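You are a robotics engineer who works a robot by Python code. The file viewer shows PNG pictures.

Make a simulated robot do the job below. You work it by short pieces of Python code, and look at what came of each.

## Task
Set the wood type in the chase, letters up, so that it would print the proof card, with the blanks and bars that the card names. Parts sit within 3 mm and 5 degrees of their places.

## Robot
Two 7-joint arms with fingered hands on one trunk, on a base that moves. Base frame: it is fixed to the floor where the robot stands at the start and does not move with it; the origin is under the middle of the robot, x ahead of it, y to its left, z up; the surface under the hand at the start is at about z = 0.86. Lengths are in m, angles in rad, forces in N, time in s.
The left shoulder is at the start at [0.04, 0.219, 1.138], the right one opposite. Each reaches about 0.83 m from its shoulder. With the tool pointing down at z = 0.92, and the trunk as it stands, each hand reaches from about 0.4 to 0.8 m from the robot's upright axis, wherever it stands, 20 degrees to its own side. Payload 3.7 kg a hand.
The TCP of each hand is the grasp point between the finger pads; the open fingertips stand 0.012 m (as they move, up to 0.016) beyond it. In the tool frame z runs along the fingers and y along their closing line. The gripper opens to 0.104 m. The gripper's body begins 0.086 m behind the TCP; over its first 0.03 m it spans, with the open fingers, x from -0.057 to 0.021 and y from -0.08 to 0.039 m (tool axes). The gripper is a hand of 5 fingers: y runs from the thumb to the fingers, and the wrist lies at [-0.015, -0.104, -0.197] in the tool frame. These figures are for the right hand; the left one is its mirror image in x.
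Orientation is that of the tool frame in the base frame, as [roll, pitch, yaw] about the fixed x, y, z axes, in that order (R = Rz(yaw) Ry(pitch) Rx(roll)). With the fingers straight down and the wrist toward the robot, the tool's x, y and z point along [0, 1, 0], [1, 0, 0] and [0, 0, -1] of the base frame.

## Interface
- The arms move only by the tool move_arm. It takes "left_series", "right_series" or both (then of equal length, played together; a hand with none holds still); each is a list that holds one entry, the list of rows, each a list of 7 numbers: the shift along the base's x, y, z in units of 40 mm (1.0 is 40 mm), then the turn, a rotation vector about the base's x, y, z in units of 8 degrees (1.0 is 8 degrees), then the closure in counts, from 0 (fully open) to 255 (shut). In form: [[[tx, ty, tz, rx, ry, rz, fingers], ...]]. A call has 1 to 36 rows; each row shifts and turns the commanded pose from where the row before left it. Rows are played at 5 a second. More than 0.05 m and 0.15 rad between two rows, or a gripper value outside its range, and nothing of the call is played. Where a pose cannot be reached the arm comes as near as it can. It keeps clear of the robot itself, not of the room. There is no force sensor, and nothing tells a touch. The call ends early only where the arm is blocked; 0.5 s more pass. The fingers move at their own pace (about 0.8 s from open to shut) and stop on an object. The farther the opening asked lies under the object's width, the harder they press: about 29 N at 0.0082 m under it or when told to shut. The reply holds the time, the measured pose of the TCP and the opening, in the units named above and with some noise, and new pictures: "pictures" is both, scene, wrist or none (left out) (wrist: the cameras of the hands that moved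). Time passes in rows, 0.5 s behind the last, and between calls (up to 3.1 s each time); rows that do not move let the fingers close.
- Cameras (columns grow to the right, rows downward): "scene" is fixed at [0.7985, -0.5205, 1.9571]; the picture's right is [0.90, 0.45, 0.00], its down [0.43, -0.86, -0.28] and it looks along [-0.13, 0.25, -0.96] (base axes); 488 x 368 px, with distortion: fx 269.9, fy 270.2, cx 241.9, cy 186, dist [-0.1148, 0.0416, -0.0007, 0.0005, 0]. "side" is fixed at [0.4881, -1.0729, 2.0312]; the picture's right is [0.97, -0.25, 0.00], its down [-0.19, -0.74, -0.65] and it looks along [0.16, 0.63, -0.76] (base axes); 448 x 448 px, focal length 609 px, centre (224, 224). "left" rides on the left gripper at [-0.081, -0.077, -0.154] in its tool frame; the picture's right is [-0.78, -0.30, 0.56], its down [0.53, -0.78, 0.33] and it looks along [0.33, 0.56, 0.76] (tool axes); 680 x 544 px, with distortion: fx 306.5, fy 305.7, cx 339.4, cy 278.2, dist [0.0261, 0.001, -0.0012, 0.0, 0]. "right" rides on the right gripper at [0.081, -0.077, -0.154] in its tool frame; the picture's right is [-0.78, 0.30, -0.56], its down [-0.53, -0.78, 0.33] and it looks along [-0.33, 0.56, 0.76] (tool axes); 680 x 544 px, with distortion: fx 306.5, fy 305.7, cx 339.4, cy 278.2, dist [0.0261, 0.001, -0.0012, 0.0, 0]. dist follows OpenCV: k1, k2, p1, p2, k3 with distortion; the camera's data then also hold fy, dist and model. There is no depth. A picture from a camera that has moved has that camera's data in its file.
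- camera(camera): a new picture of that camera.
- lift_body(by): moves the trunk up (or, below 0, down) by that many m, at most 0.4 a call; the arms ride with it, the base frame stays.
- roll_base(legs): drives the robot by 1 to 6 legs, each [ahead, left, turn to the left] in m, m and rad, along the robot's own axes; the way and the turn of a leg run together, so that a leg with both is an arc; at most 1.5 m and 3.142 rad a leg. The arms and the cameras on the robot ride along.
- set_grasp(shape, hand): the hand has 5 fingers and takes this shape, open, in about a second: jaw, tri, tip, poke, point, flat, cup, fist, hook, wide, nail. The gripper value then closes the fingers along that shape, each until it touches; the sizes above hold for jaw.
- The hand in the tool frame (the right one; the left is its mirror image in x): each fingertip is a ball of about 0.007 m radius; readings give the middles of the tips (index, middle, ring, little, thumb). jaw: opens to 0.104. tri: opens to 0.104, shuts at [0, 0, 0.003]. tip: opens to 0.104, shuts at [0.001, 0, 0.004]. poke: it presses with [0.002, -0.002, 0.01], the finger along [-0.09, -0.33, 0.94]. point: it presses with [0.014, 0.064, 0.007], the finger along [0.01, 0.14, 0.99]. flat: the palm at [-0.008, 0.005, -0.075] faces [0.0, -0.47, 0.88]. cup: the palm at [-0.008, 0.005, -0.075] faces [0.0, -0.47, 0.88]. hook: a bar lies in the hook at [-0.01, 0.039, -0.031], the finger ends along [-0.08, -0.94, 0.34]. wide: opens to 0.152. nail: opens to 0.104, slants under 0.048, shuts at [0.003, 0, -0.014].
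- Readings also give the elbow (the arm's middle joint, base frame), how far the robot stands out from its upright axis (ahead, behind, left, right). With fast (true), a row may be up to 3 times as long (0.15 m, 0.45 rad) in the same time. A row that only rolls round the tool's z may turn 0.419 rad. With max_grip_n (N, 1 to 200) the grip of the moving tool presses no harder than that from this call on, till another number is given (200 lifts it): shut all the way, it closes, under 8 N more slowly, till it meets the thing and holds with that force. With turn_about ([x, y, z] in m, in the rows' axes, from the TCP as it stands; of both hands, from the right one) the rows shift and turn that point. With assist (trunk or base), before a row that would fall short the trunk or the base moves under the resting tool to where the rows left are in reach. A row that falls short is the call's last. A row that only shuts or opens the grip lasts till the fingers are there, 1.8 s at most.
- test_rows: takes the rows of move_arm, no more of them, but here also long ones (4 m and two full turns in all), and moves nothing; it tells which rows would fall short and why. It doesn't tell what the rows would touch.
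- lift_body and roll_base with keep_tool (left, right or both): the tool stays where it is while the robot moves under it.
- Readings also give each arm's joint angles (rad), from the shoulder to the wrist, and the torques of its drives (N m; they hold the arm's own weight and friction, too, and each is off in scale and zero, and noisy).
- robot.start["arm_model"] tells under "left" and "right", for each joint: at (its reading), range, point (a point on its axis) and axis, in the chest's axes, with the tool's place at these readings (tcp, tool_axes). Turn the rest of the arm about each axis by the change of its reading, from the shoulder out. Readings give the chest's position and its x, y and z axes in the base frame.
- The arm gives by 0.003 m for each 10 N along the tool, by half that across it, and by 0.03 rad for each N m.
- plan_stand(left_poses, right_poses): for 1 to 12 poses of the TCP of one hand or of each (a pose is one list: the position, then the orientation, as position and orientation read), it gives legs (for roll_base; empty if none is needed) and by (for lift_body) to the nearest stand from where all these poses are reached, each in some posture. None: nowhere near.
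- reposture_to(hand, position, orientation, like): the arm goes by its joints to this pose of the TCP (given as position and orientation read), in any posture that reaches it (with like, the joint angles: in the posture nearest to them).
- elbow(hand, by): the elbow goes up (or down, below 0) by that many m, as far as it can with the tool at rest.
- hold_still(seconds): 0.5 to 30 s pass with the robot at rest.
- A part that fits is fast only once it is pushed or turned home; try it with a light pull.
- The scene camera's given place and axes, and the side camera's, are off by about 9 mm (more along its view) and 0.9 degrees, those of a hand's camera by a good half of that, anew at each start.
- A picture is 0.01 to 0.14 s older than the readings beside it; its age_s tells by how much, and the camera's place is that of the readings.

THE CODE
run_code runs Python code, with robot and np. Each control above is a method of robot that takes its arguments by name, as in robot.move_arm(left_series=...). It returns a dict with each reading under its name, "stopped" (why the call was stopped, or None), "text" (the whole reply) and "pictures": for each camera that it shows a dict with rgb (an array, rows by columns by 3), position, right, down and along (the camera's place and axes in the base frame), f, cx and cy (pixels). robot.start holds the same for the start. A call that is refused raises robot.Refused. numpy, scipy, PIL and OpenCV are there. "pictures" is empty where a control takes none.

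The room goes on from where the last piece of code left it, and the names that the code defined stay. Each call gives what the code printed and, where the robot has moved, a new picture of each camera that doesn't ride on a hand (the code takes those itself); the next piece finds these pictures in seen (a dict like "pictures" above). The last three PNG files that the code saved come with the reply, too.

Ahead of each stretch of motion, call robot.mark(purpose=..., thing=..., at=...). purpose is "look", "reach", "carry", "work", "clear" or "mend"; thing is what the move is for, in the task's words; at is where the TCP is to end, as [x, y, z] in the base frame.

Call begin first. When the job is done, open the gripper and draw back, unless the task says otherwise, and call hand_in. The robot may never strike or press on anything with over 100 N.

Request:
begin()

```text
The code runs in /workdir/runs/start0.
t: 0.0
left_position: [0.4502, 0.2336, 1.0584]
left_orientation: [-3.14, 0.001, 1.57]
left_gripper_width: 0.1034
left_shape: jaw
left_fingertips: [[-0.0057, 0.0581, 0.0026], [0.011, 0.059, 0.0042], [0.0272, 0.0592, 0.0009], [0.0431, 0.0574, -0.0181], [0.0004, -0.0589, 0.002]]
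left_joint angles: [1.218, 0.913, -0.698, 2.149, 1.1, -1.843, 0.913]
left_joint torques: [8.41, 1.98, 4.13, -0.18, -0.73, 0.38, -0.09]
left_elbow: [0.237, 0.4639, 1.0838]
right_position: [0.4245, -0.2078, 1.1478]
right_orientation: [-3.139, 0.0, 1.57]
right_gripper_width: 0.1037
right_shape: jaw
right_fingertips: [[0.0057, 0.0587, 0.0033], [-0.011, 0.0588, 0.0041], [-0.0288, 0.0588, 0.0008], [-0.0434, 0.0566, -0.0188], [0.0005, -0.0597, 0.0024]]
right_joint angles: [1.593, 0.843, -0.817, 2.084, -1.815, 1.979, -2.107]
right_joint torques: [12.5, -0.25, 5.25, -1.22, -0.57, -0.46, -0.02]
right_elbow: [0.2581, -0.444, 1.1575]
trunk travel left (down, up): [-0.375, 0.096]
robot x, y, heading: [-0.0015, -0.0005, 0.007]
stands out: [0.527, 0.359, 0.54, 0.523]
chest position: [0.0023, 0.0003, 1.1437]
chest axes: [[1.0, 0.0, -0.0018], [0.0, 1.0, -0.0001], [0.0018, 0.0001, 1.0]]
at 0 s; pictures: scene, side
```

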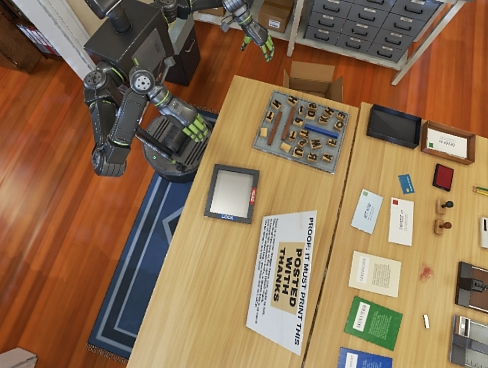

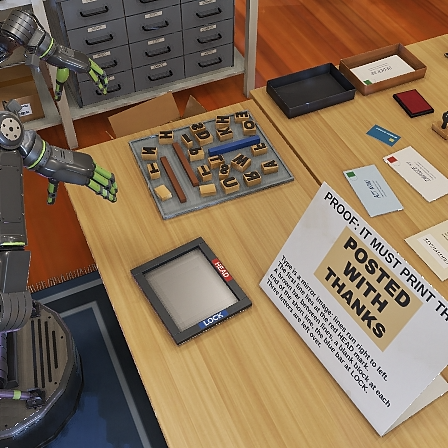

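```python
from PIL import Image
import cv2, json
print(robot.start.keys())
print(robot.start['arm_model'])
P={}
for c in ['scene','side','left','right']:
    r=robot.camera(camera=c)
    P[c]=r['pictures'][c]
    print(c,{k:v for k,v in P[c].items() if k!='rgb'})
def up(img,box,s,name):
    im=Image.fromarray(img).crop(box); im=im.resize((im.width*s,im.height*s),Image.LANCZOS); im.save(name)
up(P['side']['rgb'],(230,170,448,440),5,'a.png')
Image.fromarray(P['left']['rgb']).save('b.png')
Image.fromarray(P['right']['rgb']).save('c.png')
```

```text
dict_keys(['stopped', 'text', 't', 'left_position', 'left_orientation', 'left_gripper_width', 'left_shape', 'left_fingertips', 'left_joint angles', 'left_joint torques', 'left_elbow', 'right_position', 'right_orientation', 'right_gripper_width', 'right_shape', 'right_fingertips', 'right_joint angles', 'right_joint torques', 'right_elbow', 'trunk travel left (down, up)', 'robot x, y, heading', 'stands out', 'chest position', 'chest axes', 'pictures', 'arm_model'])
{'left': {'at': [1.21911, 0.91333, -0.699, 2.1485, 1.09921, -1.84342, 0.91228], 'range': [[-1.15192, 2.96706], [-0.40143, 2.56563], [-2.56563, 2.56563], [0.03491, 2.51327], [-2.86234, 2.86234], [-2.00713, 2.00713], [-3.00197, 3.00197]], 'point': [[0.038, 0.1505, -0.0053], [0.038, 0.219, -0.0053], [0.0926, 0.2943, -0.0252], [0.2349, 0.4622, -0.0609], [0.2814, 0.3998, -0.005], [0.3426, 0.2482, 0.1086], [0.3758, 0.2482, 0.0648]], 'axis': [[0.0, -1.0, -0.0001], [0.3429, -0.0001, 0.9394], [-0.574, -0.7916, 0.2094], [0.3486, -0.4677, -0.8123], [-0.3072, 0.7618, -0.5704], [-0.6305, -0.6119, -0.4776], [-0.6038, -0.0001, 0.7971]], 'slides': [False, False, False, False, False, False, False], 'tcp': [0.4475, 0.2332, -0.0884], 'tool_axes': [[-0.0001, 1.0, 0.0001], [1.0, 0.0001, 0.0025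], [0.0025, 0.0001, -1.0]]}, 'right': {'at': [1.59349, 0.84387, -0.81664, 2.08392, -1.81497, 1.9799, -2.10696], 'range': [[-1.15192, 2.96706], [-0.40143, 2.56563], [-2.56563, 2.56563], [0.03491, 2.51327], [-2.86234, 2.86234], [-2.00713, 2.00713], [-3.00197, 3.00197]], 'point': [[0.038, -0.1507, -0.0054], [0.038, -0.2193, -0.0054], [0.1012, -0.2904, -0.0038], [0.2593, -0.4466, 0.0137], [0.2886, -0.381, 0.0771], [0.3152, -0.2239, 0.1965], [0.3484, -0.2239, 0.1527]], 'axis': [[0.0, -1.0, -0.0001], [0.0244, 0.0001, -0.9997], [0.6644, -0.7472, 0.0161], [-0.5292, -0.4552, 0.7161], [0.1336, 0.7887, 0.6001], [-0.6852, 0.511, -0.5191], [0.6038, -0.0002, -0.7971]], 'slides': [False, False, False, False, False, False, False], 'tcp': [0.4201, -0.209, -0.0004], 'tool_axes': [[0.0002, 1.0, -0.0001], [1.0, -0.0002, 0.0025], [0.0025, -0.0001, -1.0]]}}
scene {'position': array([ 0.7985, -0.5205,  1.9571]), 'right': array([0.8954, 0.4453, 0.    ]), 'down': array([ 0.427 , -0.8586, -0.2837]), 'along': array([-0.1263,  0.2541, -0.9589]), 'f': 269.9, 'cx': 241.9, 'cy': 186.0, 'fy': 270.2, 'dist': array([-0.1148,  0.0416, -0.0007,  0.0005,  0.    ]), 'model': 'radial', 'age_s': 0.077}
side {'position': array([ 0.4881, -1.0729,  2.0312]), 'right': array([ 0.9682, -0.2502,  0.    ]), 'down': array([-0.191 , -0.7391, -0.646 ]), 'along': array([ 0.1616,  0.6254, -0.7634]), 'f': 608.6, 'cx': 224.0, 'cy': 224.0, 'age_s': 0.066}
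left {'position': array([0.3721, 0.1534, 1.2101]), 'right': array([-0.2968, -0.7761, -0.5564]), 'down': array([-0.7775,  0.5347, -0.3311]), 'along': array([ 0.5545,  0.3343, -0.7621]), 'f': 306.5, 'cx': 339.4, 'cy': 278.2, 'fy': 305.7, 'dist': array([ 0.0261,  0.001 , -0.0012,  0.    ,  0.    ]), 'model': 'radial', 'age_s': 0.037}
right {'position': array([ 0.3466, -0.1277,  1.3013]), 'right': array([ 0.2958, -0.7763,  0.5566]), 'down': array([-0.7779, -0.534 , -0.3314]), 'along': array([ 0.5546, -0.3349, -0.7618]), 'f': 306.5, 'cx': 339.4, 'cy': 278.2, 'fy': 305.7, 'dist': array([ 0.0261,  0.001 , -0.0012,  0.    ,  0.    ]), 'model': 'radial', 'age_s': 0.045}
at 0 s; pictures: a.png, b.png, c.png
```

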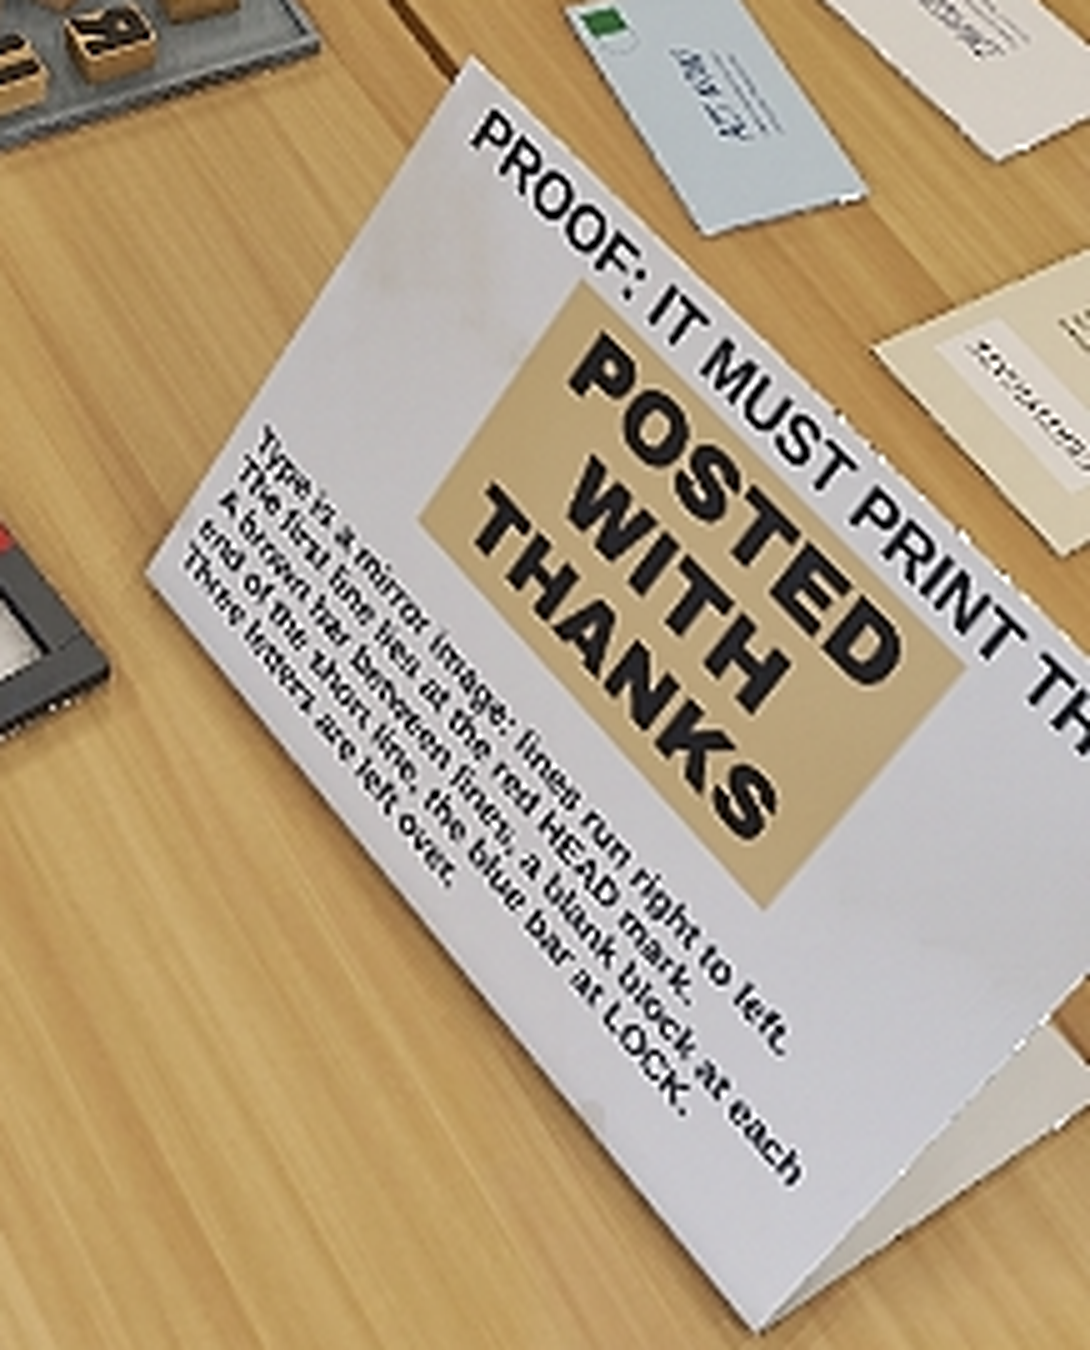

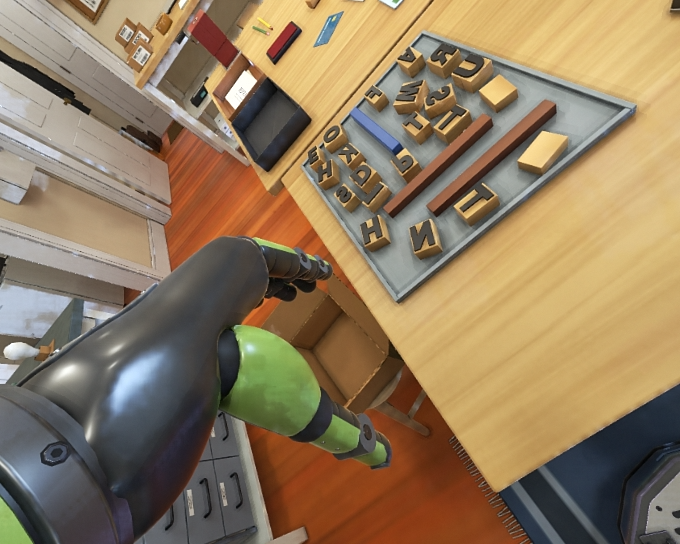

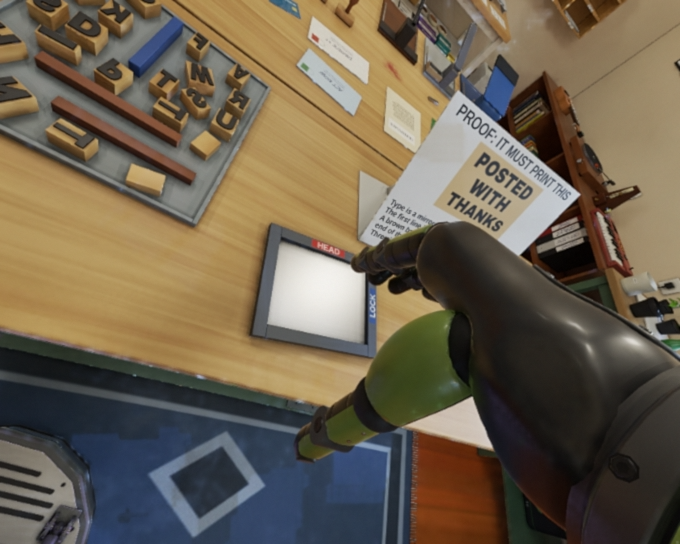

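```python
def avgpic(c,n=6):
    ps=[robot.camera(camera=c)['pictures'][c] for i in range(n)]
    p=dict(ps[-1]); p['rgb']=np.mean([q['rgb'].astype(float) for q in ps],0).astype(np.uint8)
    for k in ['position','right','down','along']:
        p[k]=np.mean([q[k] for q in ps],0)
    return p
def camR(p):
    R=np.array([p['right'],p['down'],p['along']],float)
    U,S,V=np.linalg.svd(R); return U@V
def proj(p,X):
    X=np.asarray(X,float); R=camR(p)
    Q=(X-p['position'])@R.T
    x=Q[...,0]/Q[...,2]; y=Q[...,1]/Q[...,2]
    d=p.get('dist',np.zeros(5)); r2=x*x+y*y
    k=1+d[0]*r2+d[1]*r2**2+d[4]*r2**3
    xd=x*k+2*d[2]*x*y+d[3]*(r2+2*x*x); yd=y*k+d[2]*(r2+2*y*y)+2*d[3]*x*y
    return np.stack([p['f']*xd+p['cx'],p.get('fy',p['f'])*yd+p['cy']],-1)
def ray(p,uv):
    uv=np.asarray(uv,float).reshape(-1,1,2)
    K=np.array([[p['f'],0,p['cx']],[0,p.get('fy',p['f']),p['cy']],[0,0,1]])
    n=cv2.undistortPoints(uv,K,np.array(p.get('dist',np.zeros(5)),float)).reshape(-1,2)
    d=np.c_[n,np.ones(len(n))]@camR(p)
    return d/np.linalg.norm(d,axis=1,keepdims=True)
def hit(p,uv,z):
    d=ray(p,uv); t=(z-p['position'][2])/d[:,2]
    return p['position']+d*t[:,None]
def ortho(p,x0,x1,y0,y1,z,res=0.0004,grid=0.02):
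    # image up = +x, image left = +y
    xs=np.arange(x1,x0,-res); ys=np.arange(y1,y0,-res)
    X,Y=np.meshgrid(xs,ys,indexing='ij')
    uv=proj(p,np.stack([X,Y,np.full_like(X,z)],-1)).astype(np.float32)
    im=cv2.remap(p['rgb'],uv[...,0],uv[...,1],cv2.INTER_CUBIC)
    im=np.ascontiguousarray(im)
    if grid:
        for x in np.arange(np.ceil(x0/grid)*grid,x1,grid):
            r=int(round((x1-x)/res)); cv2.line(im,(0,r),(12,r),(255,255,255),1); cv2.putText(im,'%.2f'%x,(14,r+4),0,0.4,(255,255,0),1)
        for y in np.arange(np.ceil(y0/grid)*grid,y1,grid):
            c=int(round((y1-y)/res)); cv2.line(im,(c,0),(c,12),(255,255,255),1); cv2.putText(im,'%.2f'%y,(c-16,24),0,0.4,(255,255,0),1)
    return im
P0={c:avgpic(c) for c in ['scene','side','left','right']}
Image.fromarray(ortho(P0['side'],0.42,0.88,-0.3,0.25,0.88,0.0005,0.05)).save('a.png')
Image.fromarray(ortho(P0['left'],0.42,0.88,-0.3,0.25,0.88,0.0005,0.05)).save('b.png')
Image.fromarray(ortho(P0['right'],0.42,0.88,-0.3,0.25,0.88,0.0005,0.05)).save('c.png')
```

```text
at 0 s; pictures: a.png, b.png, c.png
```

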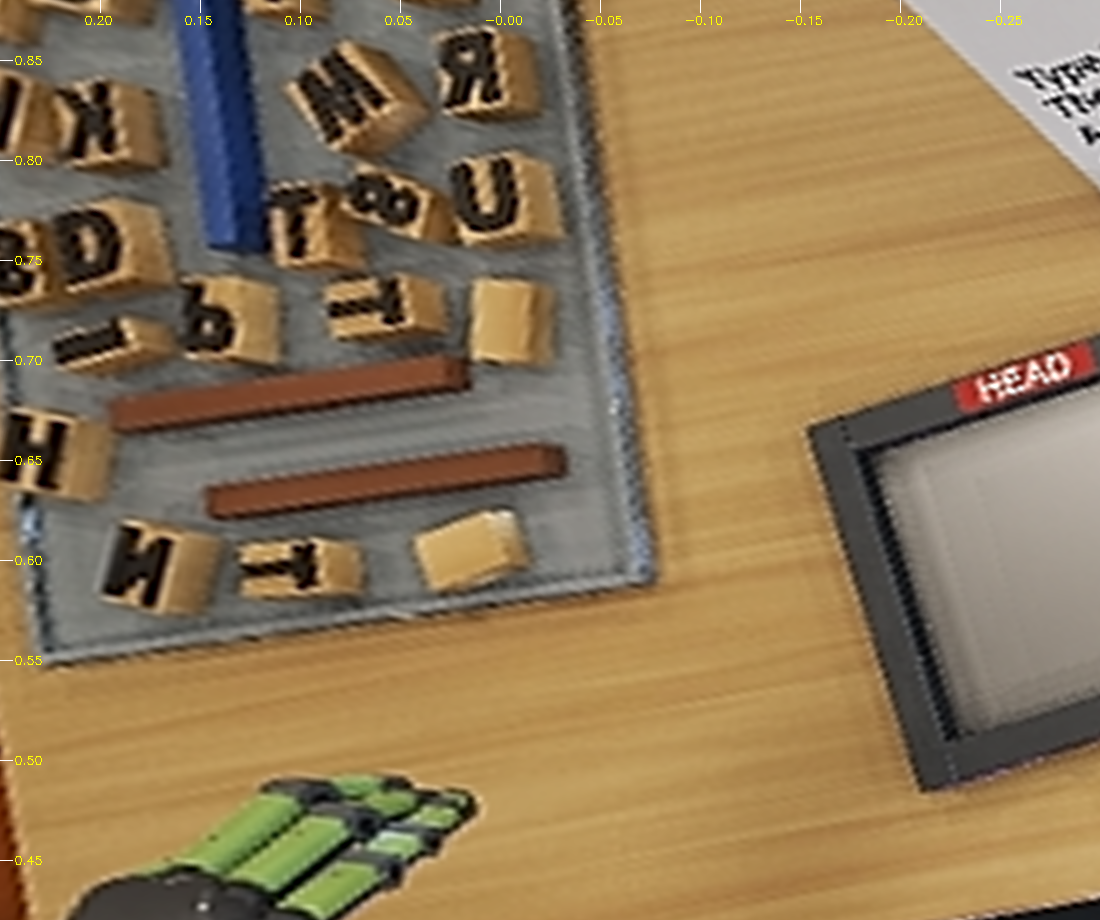

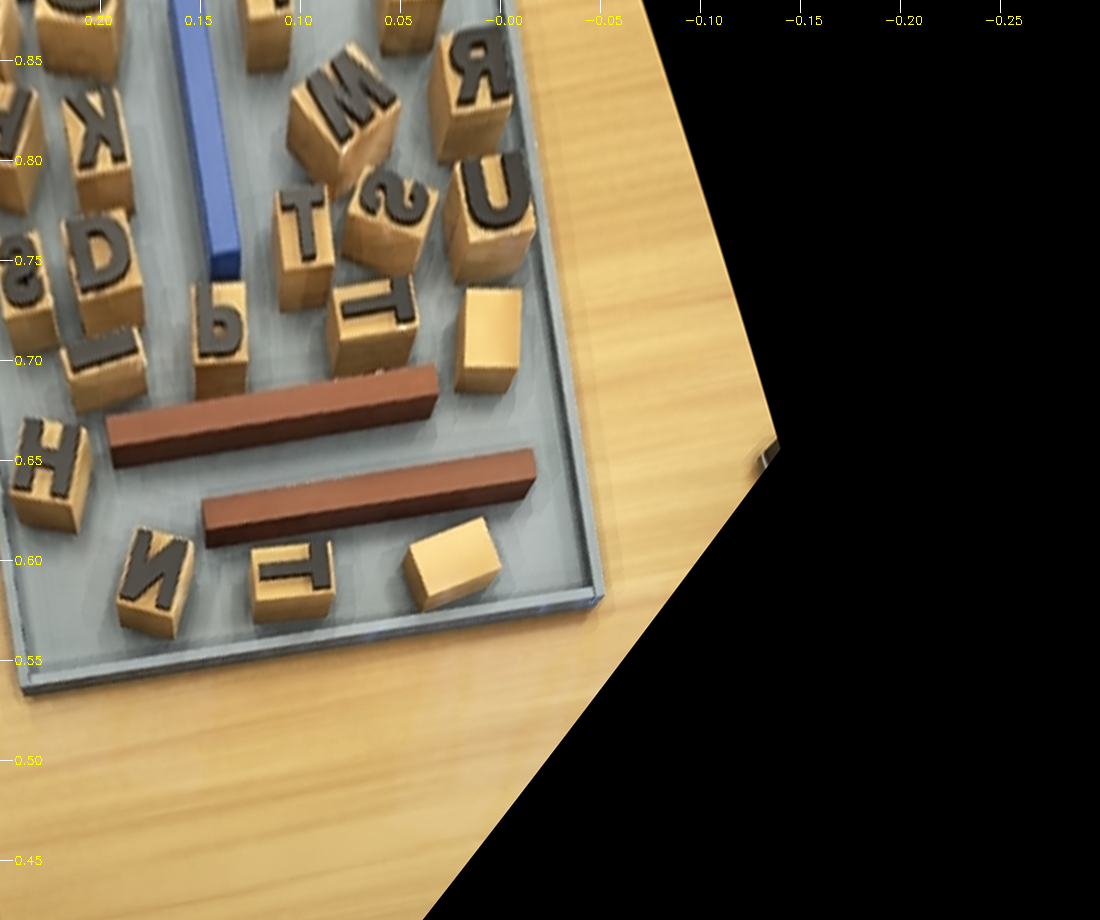

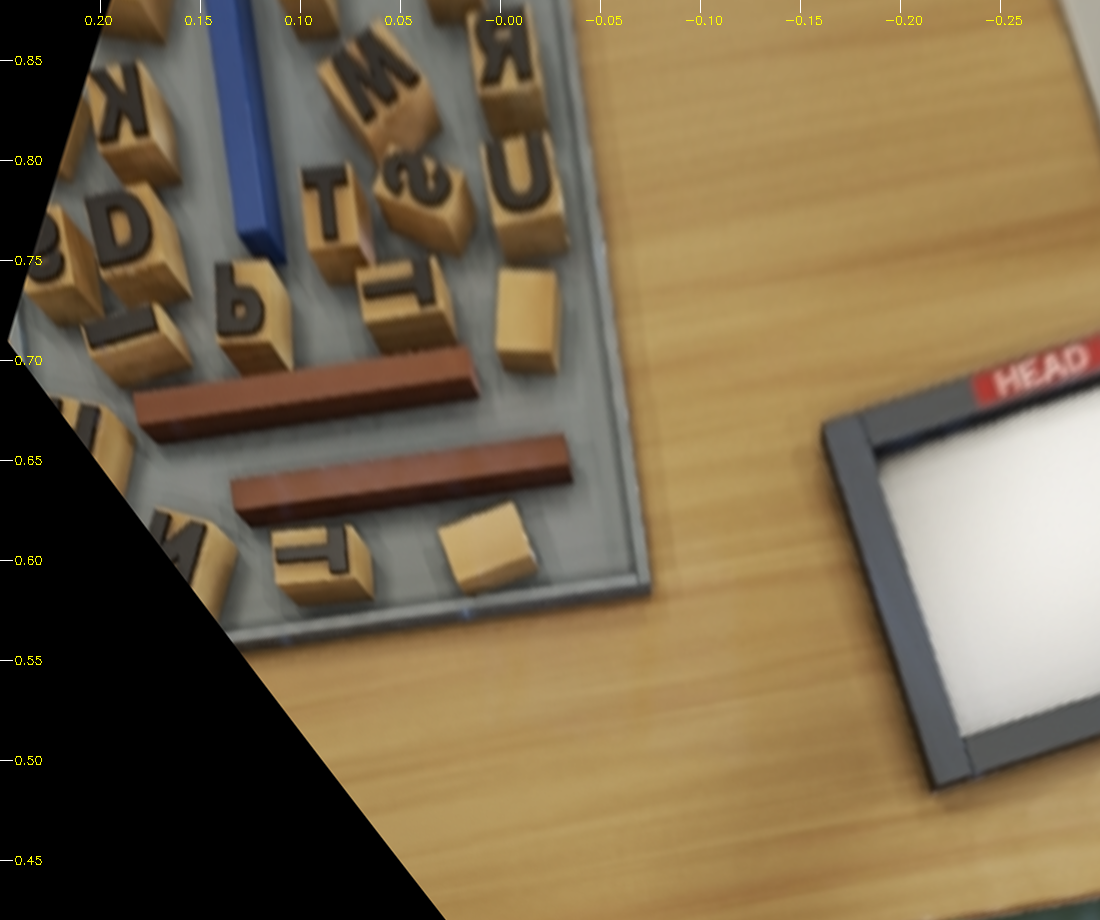

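```python
Image.fromarray(ortho(P0['side'],0.45,1.0,-0.45,0.3,0.88,0.0006,0.05)).save('a.png')
Image.fromarray(ortho(P0['left'],0.52,0.98,-0.1,0.32,0.885,0.0004,0.05)).save('b.png')
Image.fromarray(ortho(P0['scene'],0.3,1.1,-0.8,0.4,0.87,0.001,0.1)).save('c.png')
```

```text
at 0 s; pictures: a.png, b.png, c.png
```

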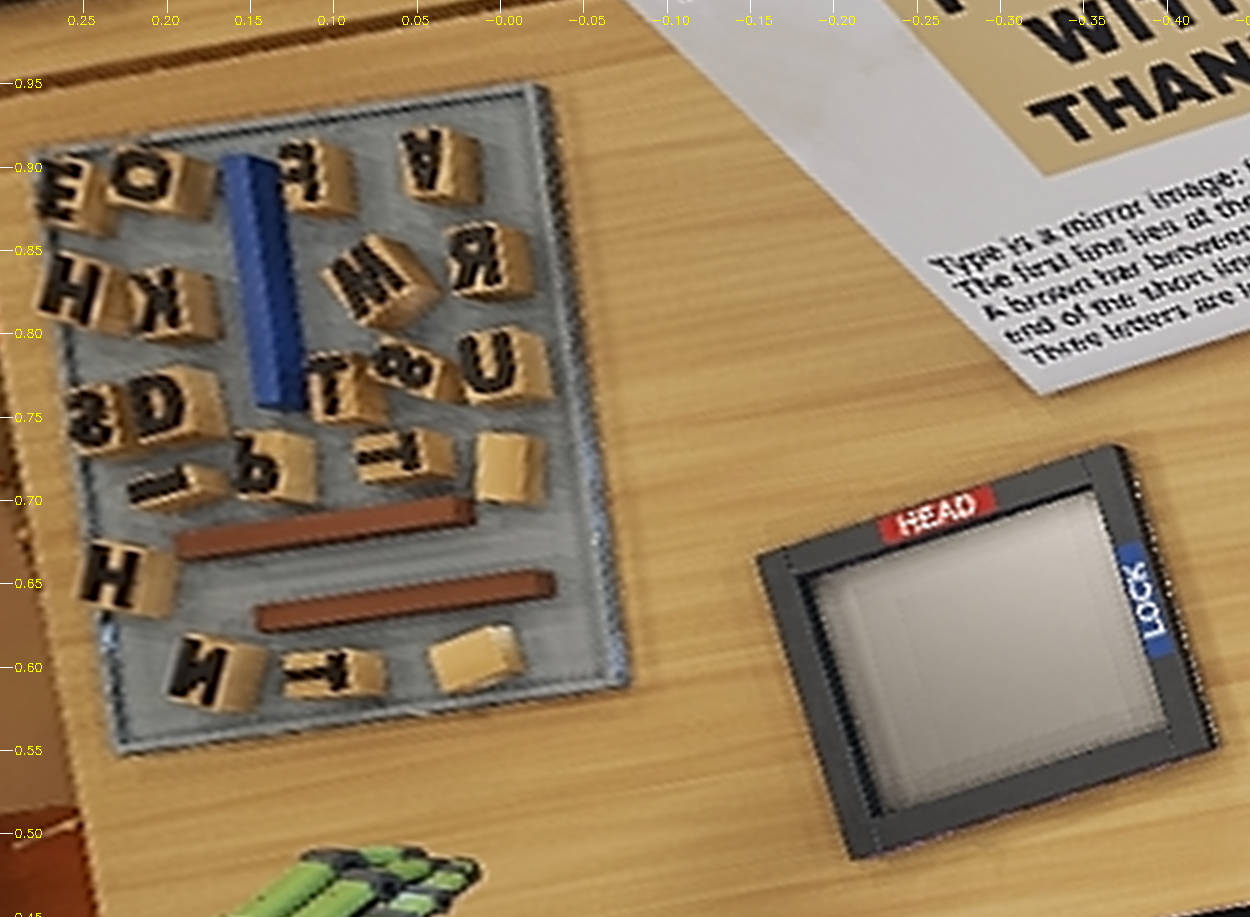

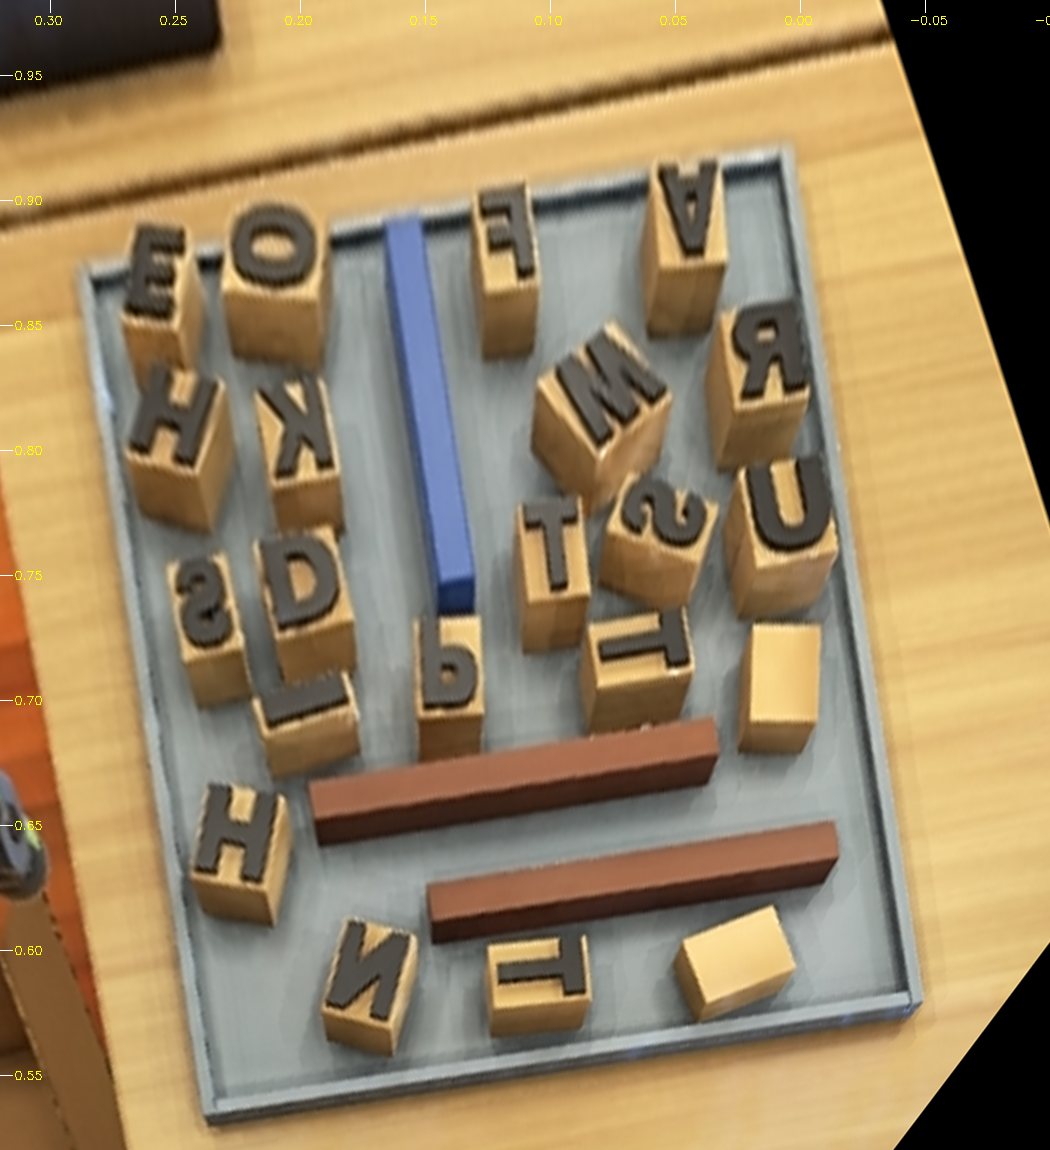

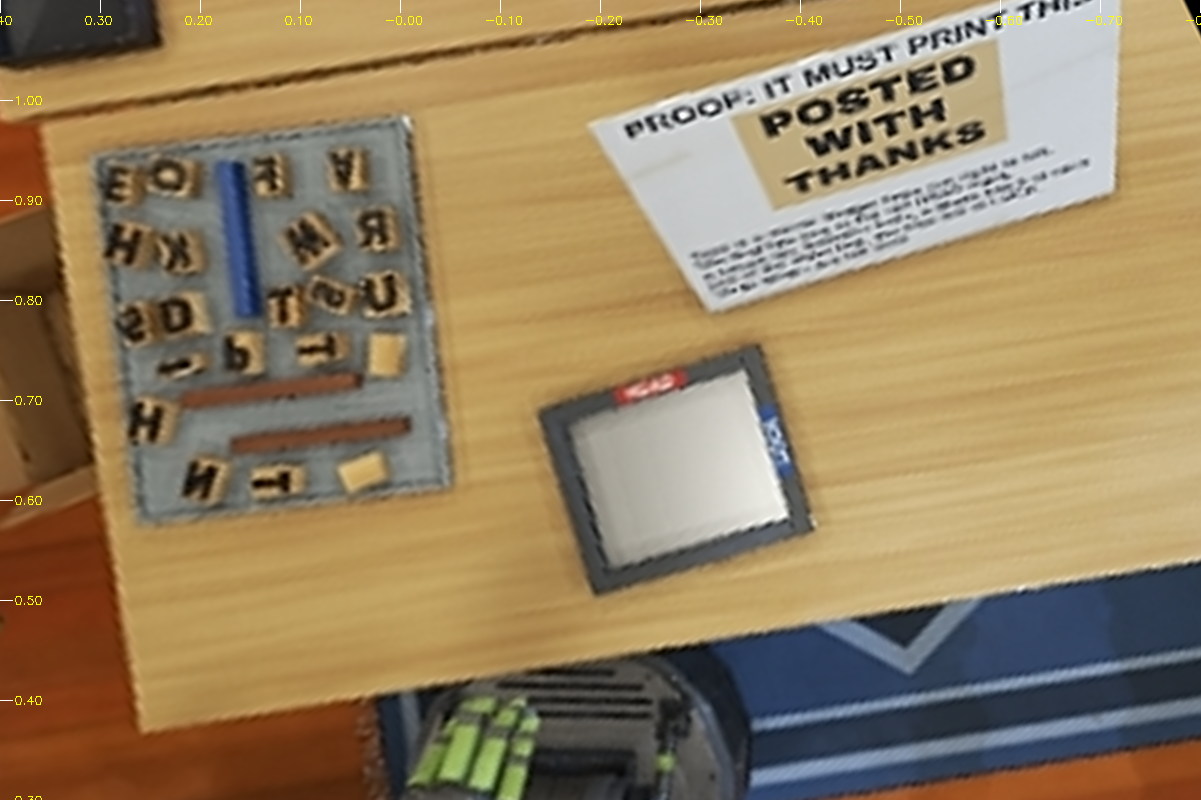

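```python
from scipy.spatial.transform import Rotation as Rot
from scipy.optimize import least_squares
AM=robot.start['arm_model']
R0=np.array([[0,1,0],[1,0,0],[0,0,-1.]])
def Rz(d): return Rot.from_euler('z',d,degrees=True).as_matrix()
def Rt(psi): return Rz(psi)@R0
def rod(a,t):
    K=np.array([[0,-a[2],a[1]],[a[2],0,-a[0]],[-a[1],a[0],0]])
    return np.eye(3)+np.sin(t)*K+(1-np.cos(t))*K@K
AMn={h:dict(at=np.array(AM[h]['at']),pt=np.array(AM[h]['point']),ax=np.array(AM[h]['axis'])/np.linalg.norm(AM[h]['axis'],axis=1,keepdims=True),rg=np.array(AM[h]['range']),tcp=np.array(AM[h]['tcp']),Rt=np.array(AM[h]['tool_axes']).T) for h in AM}
def fk(h,q,jac=False):
    m=AMn[h]; R=np.eye(3); t=np.zeros(3); pts=[];axs=[]
    for i in range(7):
        pts.append(R@m['pt'][i]+t); axs.append(R@m['ax'][i])
        Ri=rod(m['ax'][i],q[i]-m['at'][i]); ti=m['pt'][i]-Ri@m['pt'][i]
        t=R@ti+t; R=R@Ri
    p=R@m['tcp']+t; Rr=R@m['Rt']
    if jac:
        pts=np.array(pts);axs=np.array(axs)
        return p,Rr,np.vstack([np.cross(axs,p-pts).T,axs.T]),pts
    return p,Rr
def ik(h,p,R,q0,it=80,mar=0.05):
    m=AMn[h]; q=np.array(q0,float); lo=m['rg'][:,0]+mar; hi=m['rg'][:,1]-mar
    for k in range(it):
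        pp,RR,J,_=fk(h,q,True)
        e=np.r_[p-pp,0.3*Rot.from_matrix(R@RR.T).as_rotvec()]
        if np.linalg.norm(e)<2e-4: break
        J=J.copy();J[3:]*=0.3
        act=np.ones(7,bool)
        for _ in range(3):
            Ja=J*act
            dq=Ja.T@np.linalg.solve(Ja@Ja.T+1e-4*np.eye(6),e)
            bad=((q<=lo+1e-9)&(dq<0))|((q>=hi-1e-9)&(dq>0))
            if not bad.any(): break
            act&=~bad
        s=np.abs(dq).max()
        if s>0.3: dq*=0.3/s
        q=np.clip(q+dq,lo,hi)
    return q,np.linalg.norm(e)
def yawrange(h,p,q0):
    q,e=ik(h,p,Rt(30 if h=='right' else -30),q0,200)
    if e>1e-3: return None
    out=[]
    for s in(-1,1):
        qq=q.copy(); psi=30 if h=='right' else -30
        while abs(psi)<300:
            q2,e=ik(h,p,Rt(psi+5*s),qq)
            if e>1e-3: break
            qq=q2;psi+=5*s
        out.append(psi)
    return out
qR=np.array(robot.start['right_joint angles'])
for dz in (-0.25,-0.15):
  print('dz',dz)
  for x in (0.35,0.45,0.55,0.65,0.75):
    print(x,[ (y,yawrange('right',np.array([x,y,dz]),qR)) for y in (0.2,0.1,0,-0.15,-0.3,-0.45)])
```

```text
dz -0.25
0.35 [(0.2, [0, 85]), (0.1, [-70, 85]), (0, [-280, 80]), (-0.15, None), (-0.3, [10, 85]), (-0.45, [-5, 100])]
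0.45 [(0.2, [-5, 70]), (0.1, [-65, 70]), (0, [-295, 65]), (-0.15, [-300, 50]), (-0.3, [-300, 30]), (-0.45, None)]
0.55 [(0.2, [5, 50]), (0.1, [-45, 55]), (0, [-95, 50]), (-0.15, [-145, 40]), (-0.3, None), (-0.45, None)]
0.65 [(0.2, None), (0.1, [-10, 35]), (0, [-50, 35]), (-0.15, None), (-0.3, None), (-0.45, None)]
0.75 [(0.2, None), (0.1, None), (0, None), (-0.15, None), (-0.3, None), (-0.45, None)]
dz -0.15
0.35 [(0.2, [5, 80]), (0.1, [-70, 80]), (0, [-295, 75]), (-0.15, None), (-0.3, [10, 30]), (-0.45, [15, 75])]
0.45 [(0.2, [-5, 70]), (0.1, [-65, 65]), (0, [-300, 60]), (-0.15, [-300, 45]), (-0.3, None), (-0.45, None)]
0.55 [(0.2, [5, 50]), (0.1, [-45, 50]), (0, [-90, 50]), (-0.15, [-125, 35]), (-0.3, None), (-0.45, None)]
0.65 [(0.2, None), (0.1, [-10, 35]), (0, [-50, 35]), (-0.15, None), (-0.3, None), (-0.45, None)]
0.75 [(0.2, None), (0.1, None), (0, None), (-0.15, None), (-0.3, None), (-0.45, None)]
at 0 s; pictures: none, as the robot has not moved
```

```python
def yawrange2(h,p,q0,psi0=0):
    q,e=ik(h,p,Rt(psi0),q0,200)
    if e>1e-3: return None
    out=[]
    for s in(-1,1):
        qq=q.copy(); psi=psi0
        while abs(psi)<300:
            q2,e=ik(h,p,Rt(psi+5*s),qq)
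            if e>1e-3: break
            qq=q2;psi+=5*s
        out.append(psi)
    return out
for dz in (-0.35,-0.28):
  print('dz',dz)
  for x in (0.35,0.45,0.55,0.65,0.72):
    print(x,[ (y,yawrange2('right',np.array([x,y,dz]),qR)) for y in (0.2,0.1,0,-0.15,-0.3,-0.45)])
def pose(p,psi): return list(map(float,p))+[-np.pi,0,float(np.radians(90+psi))]
print(robot.plan_stand(right_poses=[pose([0.88,0.25,0.89],0),pose([0.6,-0.38,0.89],17),pose([0.59,0.1,0.89],0)])['text'])
print(robot.plan_stand(right_poses=[pose([0.88,0.25,0.89],0),pose([0.6,-0.38,0.89],17),pose([0.75,0.2,0.89],180),pose([0.9,0.05,0.89],180)])['text'])
print(robot.plan_stand(left_poses=[pose([0.88,0.25,0.89],0),pose([0.6,-0.38,0.89],17),pose([0.75,0.2,0.89],180),pose([0.9,0.05,0.89],180)])['text'])
```

```text
dz -0.35
0.35 [(0.2, [-5, 85]), (0.1, [-65, 85]), (0, [-300, 85]), (-0.15, [-300, 65]), (-0.3, [-300, 35]), (-0.45, [-300, 100])]
0.45 [(0.2, [-5, 70]), (0.1, [-65, 70]), (0, [-300, 65]), (-0.15, [-300, 55]), (-0.3, [-300, 35]), (-0.45, [-300, 10])]
0.55 [(0.2, None), (0.1, [-40, 55]), (0, [-85, 50]), (-0.15, [-130, 40]), (-0.3, [-145, 25]), (-0.45, [-135, 5])]
0.65 [(0.2, None), (0.1, None), (0, [-40, 35]), (-0.15, [-75, 25]), (-0.3, [-85, 10]), (-0.45, None)]
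0.72 [(0.2, None), (0.1, None), (0, None), (-0.15, [-30, 10]), (-0.3, None), (-0.45, None)]
dz -0.28
0.35 [(0.2, [-5, 85]), (0.1, [-65, 85]), (0, [-300, 80]), (-0.15, None), (-0.3, [0, 90]), (-0.45, [-300, 105])]
0.45 [(0.2, [-5, 70]), (0.1, [-65, 70]), (0, [-290, 65]), (-0.15, [-300, 50]), (-0.3, [-300, 30]), (-0.45, [-300, 5])]
0.55 [(0.2, None), (0.1, [-45, 55]), (0, [-90, 50]), (-0.15, [-145, 40]), (-0.3, [-160, 25]), (-0.45, [-140, 0])]
0.65 [(0.2, None), (0.1, [-5, 35]), (0, [-45, 35]), (-0.15, [-80, 25]), (-0.3, [-95, 10]), (-0.45, None)]
0.72 [(0.2, None), (0.1, None), (0, None), (-0.15, [-40, 15]), (-0.3, [-50, 0]), (-0.45, None)]
legs: [[0.15, 0.0, 0.0], [0.0, 0.0, 1.047]]
by: -0.2
legs: None
by: None
legs: None
by: None
at 0 s; pictures: scene, side
```

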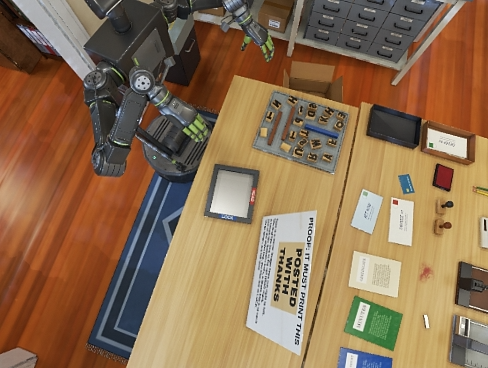

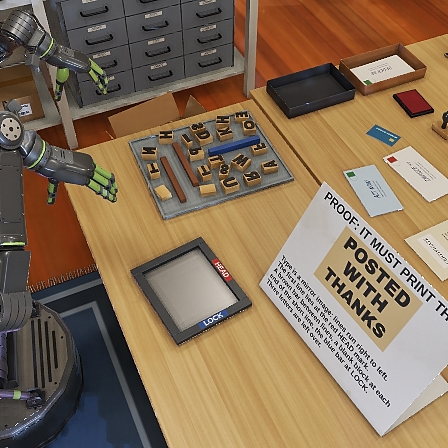

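```python
up(P0['scene']['rgb'],(60,0,330,260),4,'a.png')
up(P0['side']['rgb'],(0,0,260,448),3,'b.png')
up(P0['left']['rgb'],(290,20,640,310),4,'c.png')
for x in (0.9,0.95,1.0,1.05,1.1,1.15):
    r=robot.plan_stand(left_poses=[pose([x,0.0,0.89],0)]); print(x,r['legs'],r['by'])
qL=np.array(robot.start['left_joint angles'])
for dz in (-0.3,-0.2):
  print('dz',dz)
  for x in (0.35,0.45,0.55,0.65):
    print(x,[ (y,yawrange2('left',np.array([x,y,dz]),qL)) for y in (-0.2,-0.1,0,0.15,0.3,0.45)])
```

```text
0.9 [[0.15, -0.15, 0.0], [0.0, 0.0, -0.524]] 0.0
0.95 [[0.15, -0.075, 0.0], [0.0, 0.0, -1.047]] 0.0
1.0 [[0.15, -0.075, 0.0], [0.0, 0.0, -1.047]] 0.0
1.05 None None
1.1 None None
1.15 None None
dz -0.3
0.35 [(-0.2, [-155, 5]), (-0.1, [-225, 65]), (0, [-265, 60]), (0.15, None), (0.3, [-230, 10]), (0.45, [-190, 135])]
0.45 [(-0.2, [-120, 5]), (-0.1, [-160, 65]), (0, [-230, 95]), (0.15, [-225, 95]), (0.3, [-205, 115]), (0.45, [-170, 155])]
0.55 [(-0.2, None), (-0.1, [-105, 45]), (0, [-125, 90]), (0.15, [-140, 140]), (0.3, [-120, 155]), (0.45, [-75, 140])]
0.65 [(-0.2, None), (-0.1, [-50, 5]), (0, [-70, 45]), (0.15, [-75, 80]), (0.3, [-60, 90]), (0.45, [-25, 85])]
dz -0.2
0.35 [(-0.2, [-155, 0]), (-0.1, [-225, 70]), (0, [-260, 95]), (0.15, None), (0.3, None), (0.45, [-190, 135])]
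0.45 [(-0.2, [-125, 5]), (-0.1, [-170, 65]), (0, [-225, 115]), (0.15, [-225, 120]), (0.3, [-205, 130]), (0.45, [-165, 160])]
0.55 [(-0.2, None), (-0.1, [-110, 45]), (0, [-130, 95]), (0.15, [-145, 135]), (0.3, [-130, 150]), (0.45, [-80, 145])]
0.65 [(-0.2, None), (-0.1, [-55, 10]), (0, [-75, 50]), (0.15, [-80, 85]), (0.3, [-65, 95]), (0.45, [-30, 90])]
at 0 s; pictures: scene, side, a.png, b.png, c.png
```

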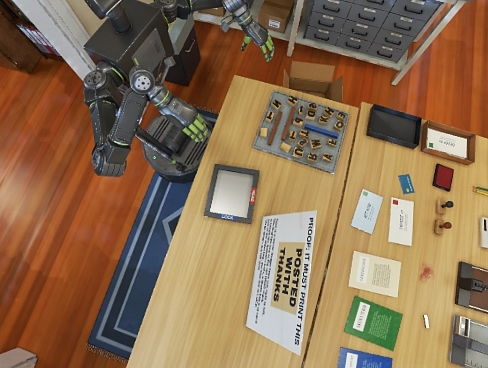

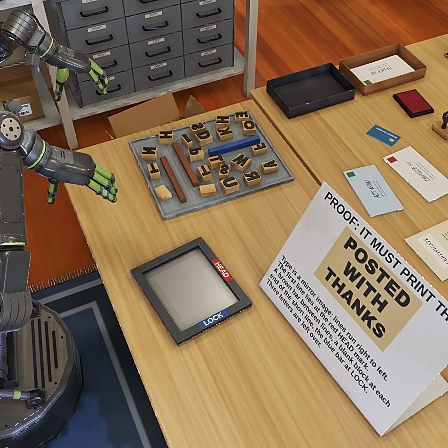

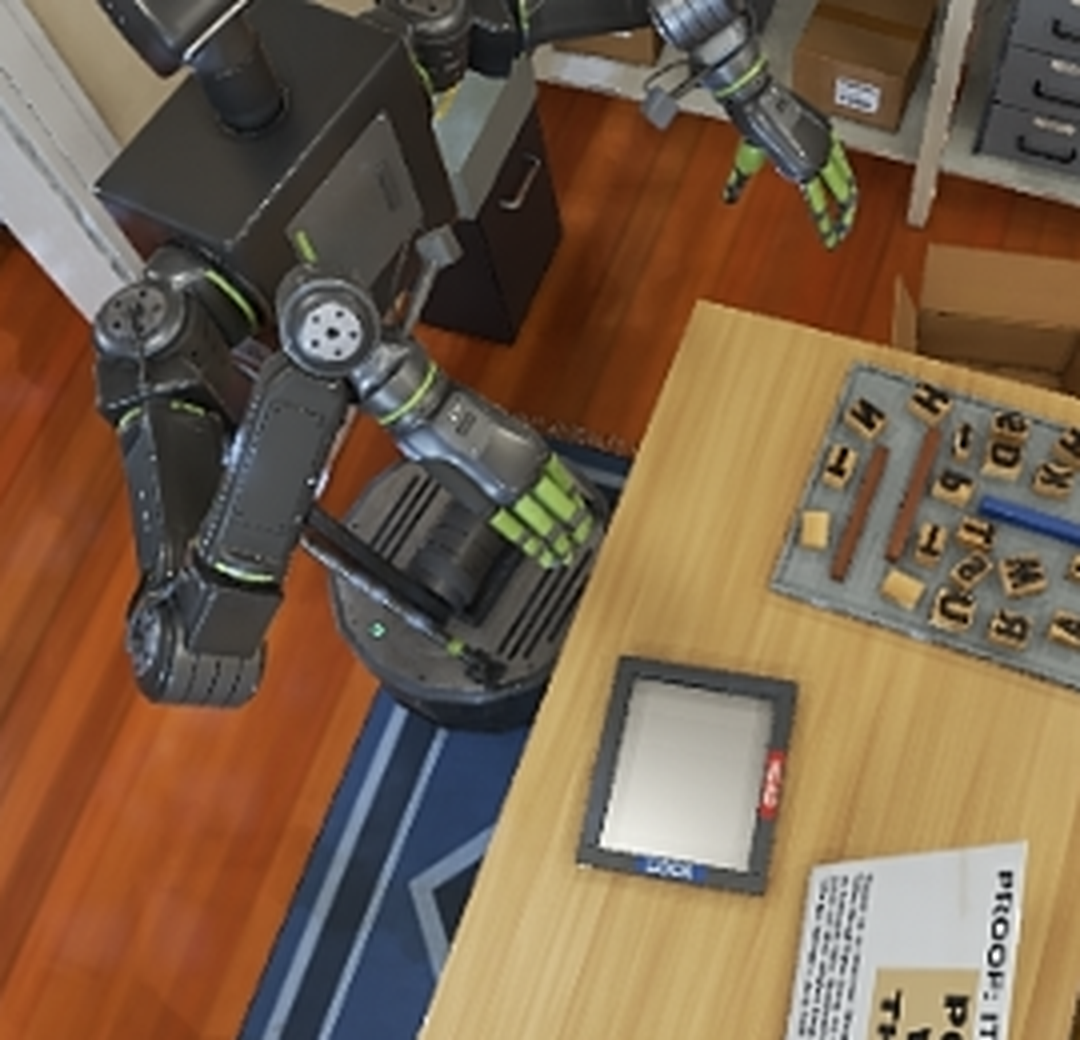

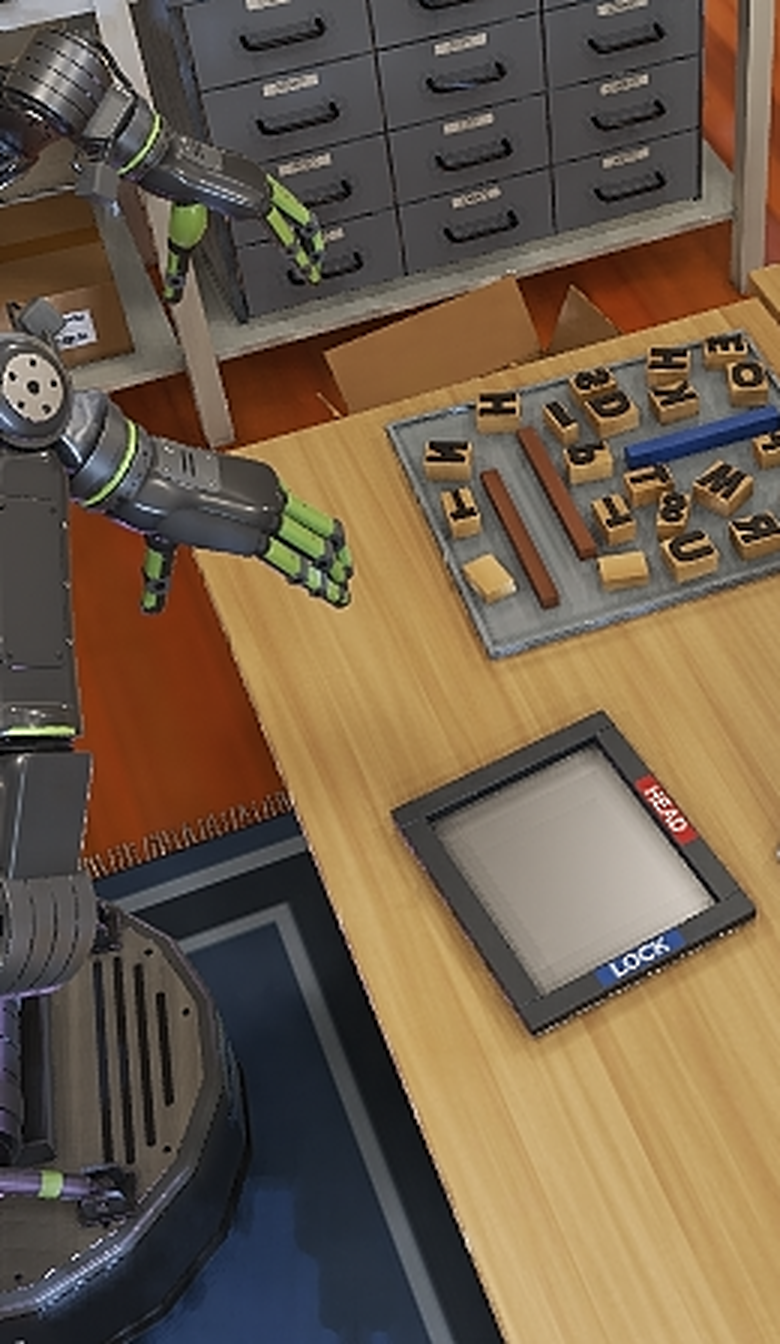

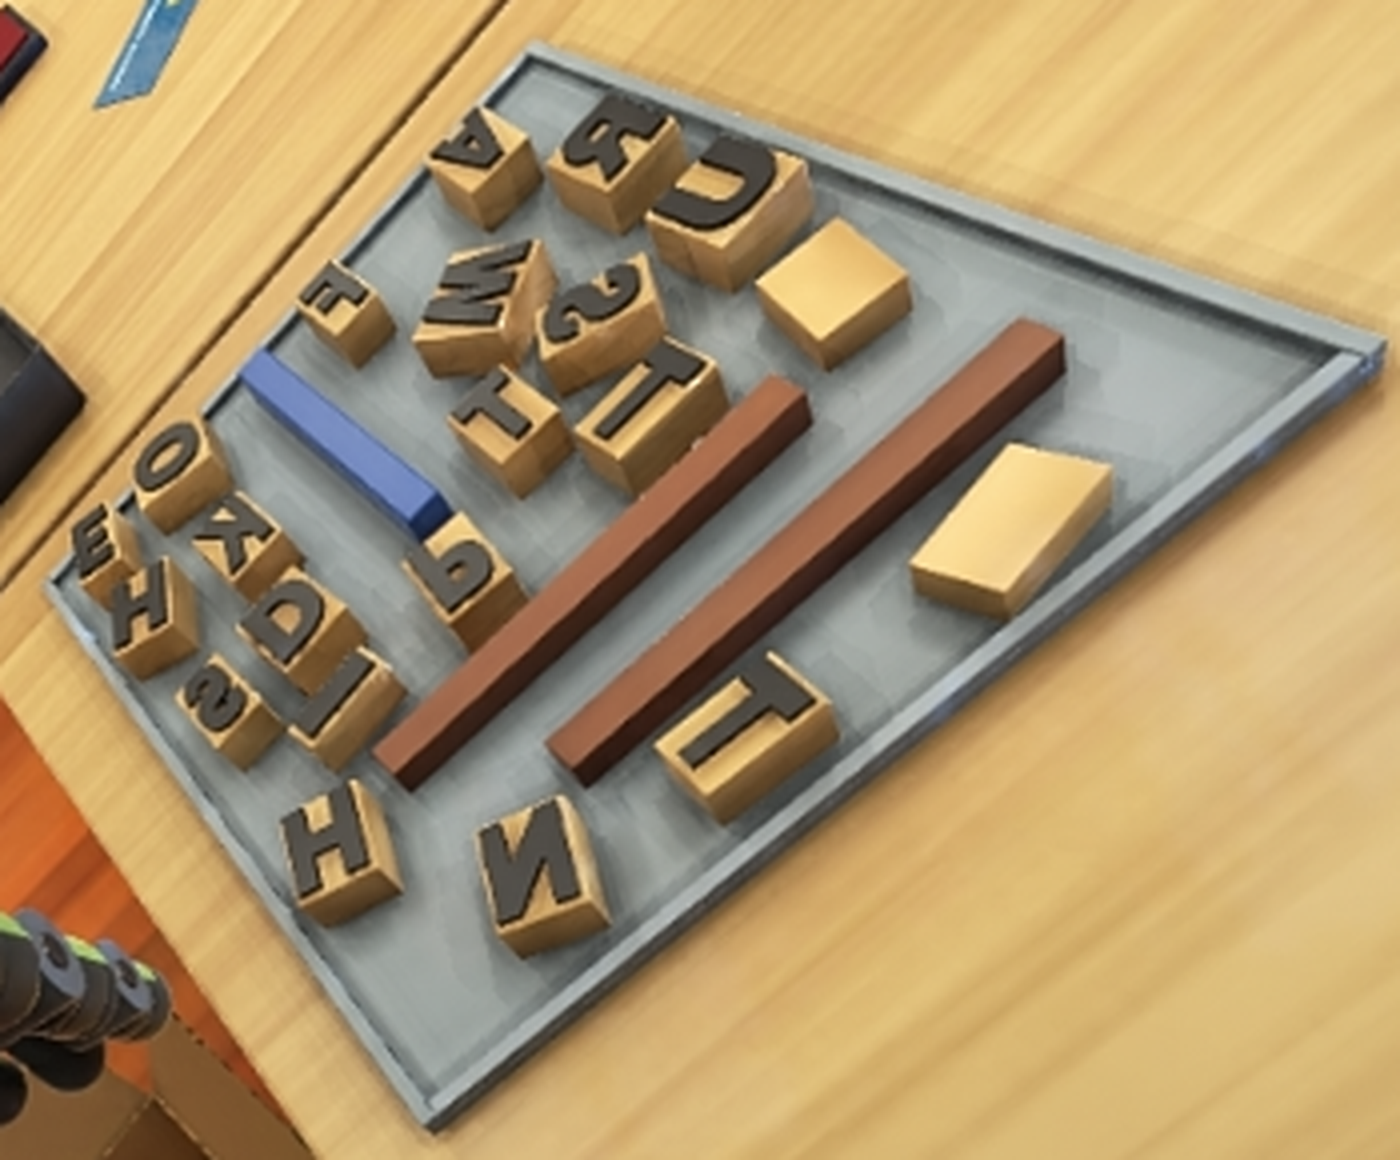

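```python
def tochest(st,p,psi,cz=1.235):
    Rb=Rz(st[2]); return Rb.T@(np.array(p)-[st[0],st[1],cz]), psi-st[2]
def rng_at(st,p,cz=1.235):
    pc,_=tochest(st,p,0,cz)
    for psi0 in (0,-30,30,-60):
        r=yawrange2('left',pc,qL,psi0)
        if r is not None: return [r[0]+st[2],r[1]+st[2]]
pts={'E':(0.87,0.26),'A':(0.895,0.045),'D':(0.75,0.2),'P':(0.715,0.14),'T2':(0.72,0.06),'T3':(0.59,0.1),'blue':(0.82,0.145),'chTL':(0.64,-0.2),'chTR':(0.68,-0.34),'chBL':(0.535,-0.24),'chBR':(0.575,-0.38)}
for st in [(0.15,-0.15,-30),(0.15,-0.15,-45),(0.16,-0.2,-35),(0.15,-0.1,-45),(0.15,-0.075,-60)]:
    print(st,{k:rng_at(st,list(v)+[0.89],1.2) for k,v in pts.items()})
```

```text
(0.15, -0.15, -30) {'E': [-40, 100], 'A': [-70, 95], 'D': [-160, 165], 'P': [-195, 130], 'T2': [-210, 115], 'T3': [-310, -5], 'blue': [-95, 140], 'chTL': [-250, 70], 'chTR': [-165, 95], 'chBL': [-280, 40], 'chBR': [-240, 90]}
(0.15, -0.15, -45) {'E': [-35, 115], 'A': [-85, 115], 'D': [-170, 50], 'P': [-195, 25], 'T2': [-345, 5], 'T3': [-285, -10], 'blue': [-115, 35], 'chTL': [-265, 60], 'chTR': [-240, 80], 'chBL': [-300, -75], 'chBR': [-270, 55]}
(0.16, -0.2, -35) {'E': [-30, 105], 'A': [-75, 110], 'D': [-145, 40], 'P': [-185, 25], 'T2': [-335, 5], 'T3': [-300, 10], 'blue': [-95, 150], 'chTL': [-260, 65], 'chTR': [-235, 85], 'chBL': [-295, -70], 'chBR': [-265, 55]}
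(0.15, -0.1, -45) {'E': [-50, 125], 'A': [-95, 115], 'D': [-185, 30], 'P': [-345, 15], 'T2': [-345, 100], 'T3': [-285, -30], 'blue': [-135, 165], 'chTL': [-265, 60], 'chTR': [-190, 115], 'chBL': [-295, 30], 'chBR': [-255, 65]}
(0.15, -0.075, -60) {'E': [-65, 125], 'A': [-110, 135], 'D': [-185, 175], 'P': [-205, 35], 'T2': [-360, 10], 'T3': [-270, -80], 'blue': [-175, 175], 'chTL': [-275, 50], 'chTR': [-245, 75], 'chBL': [-305, -80], 'chBR': [-270, 50]}
at 0 s; pictures: none, as the robot has not moved
```

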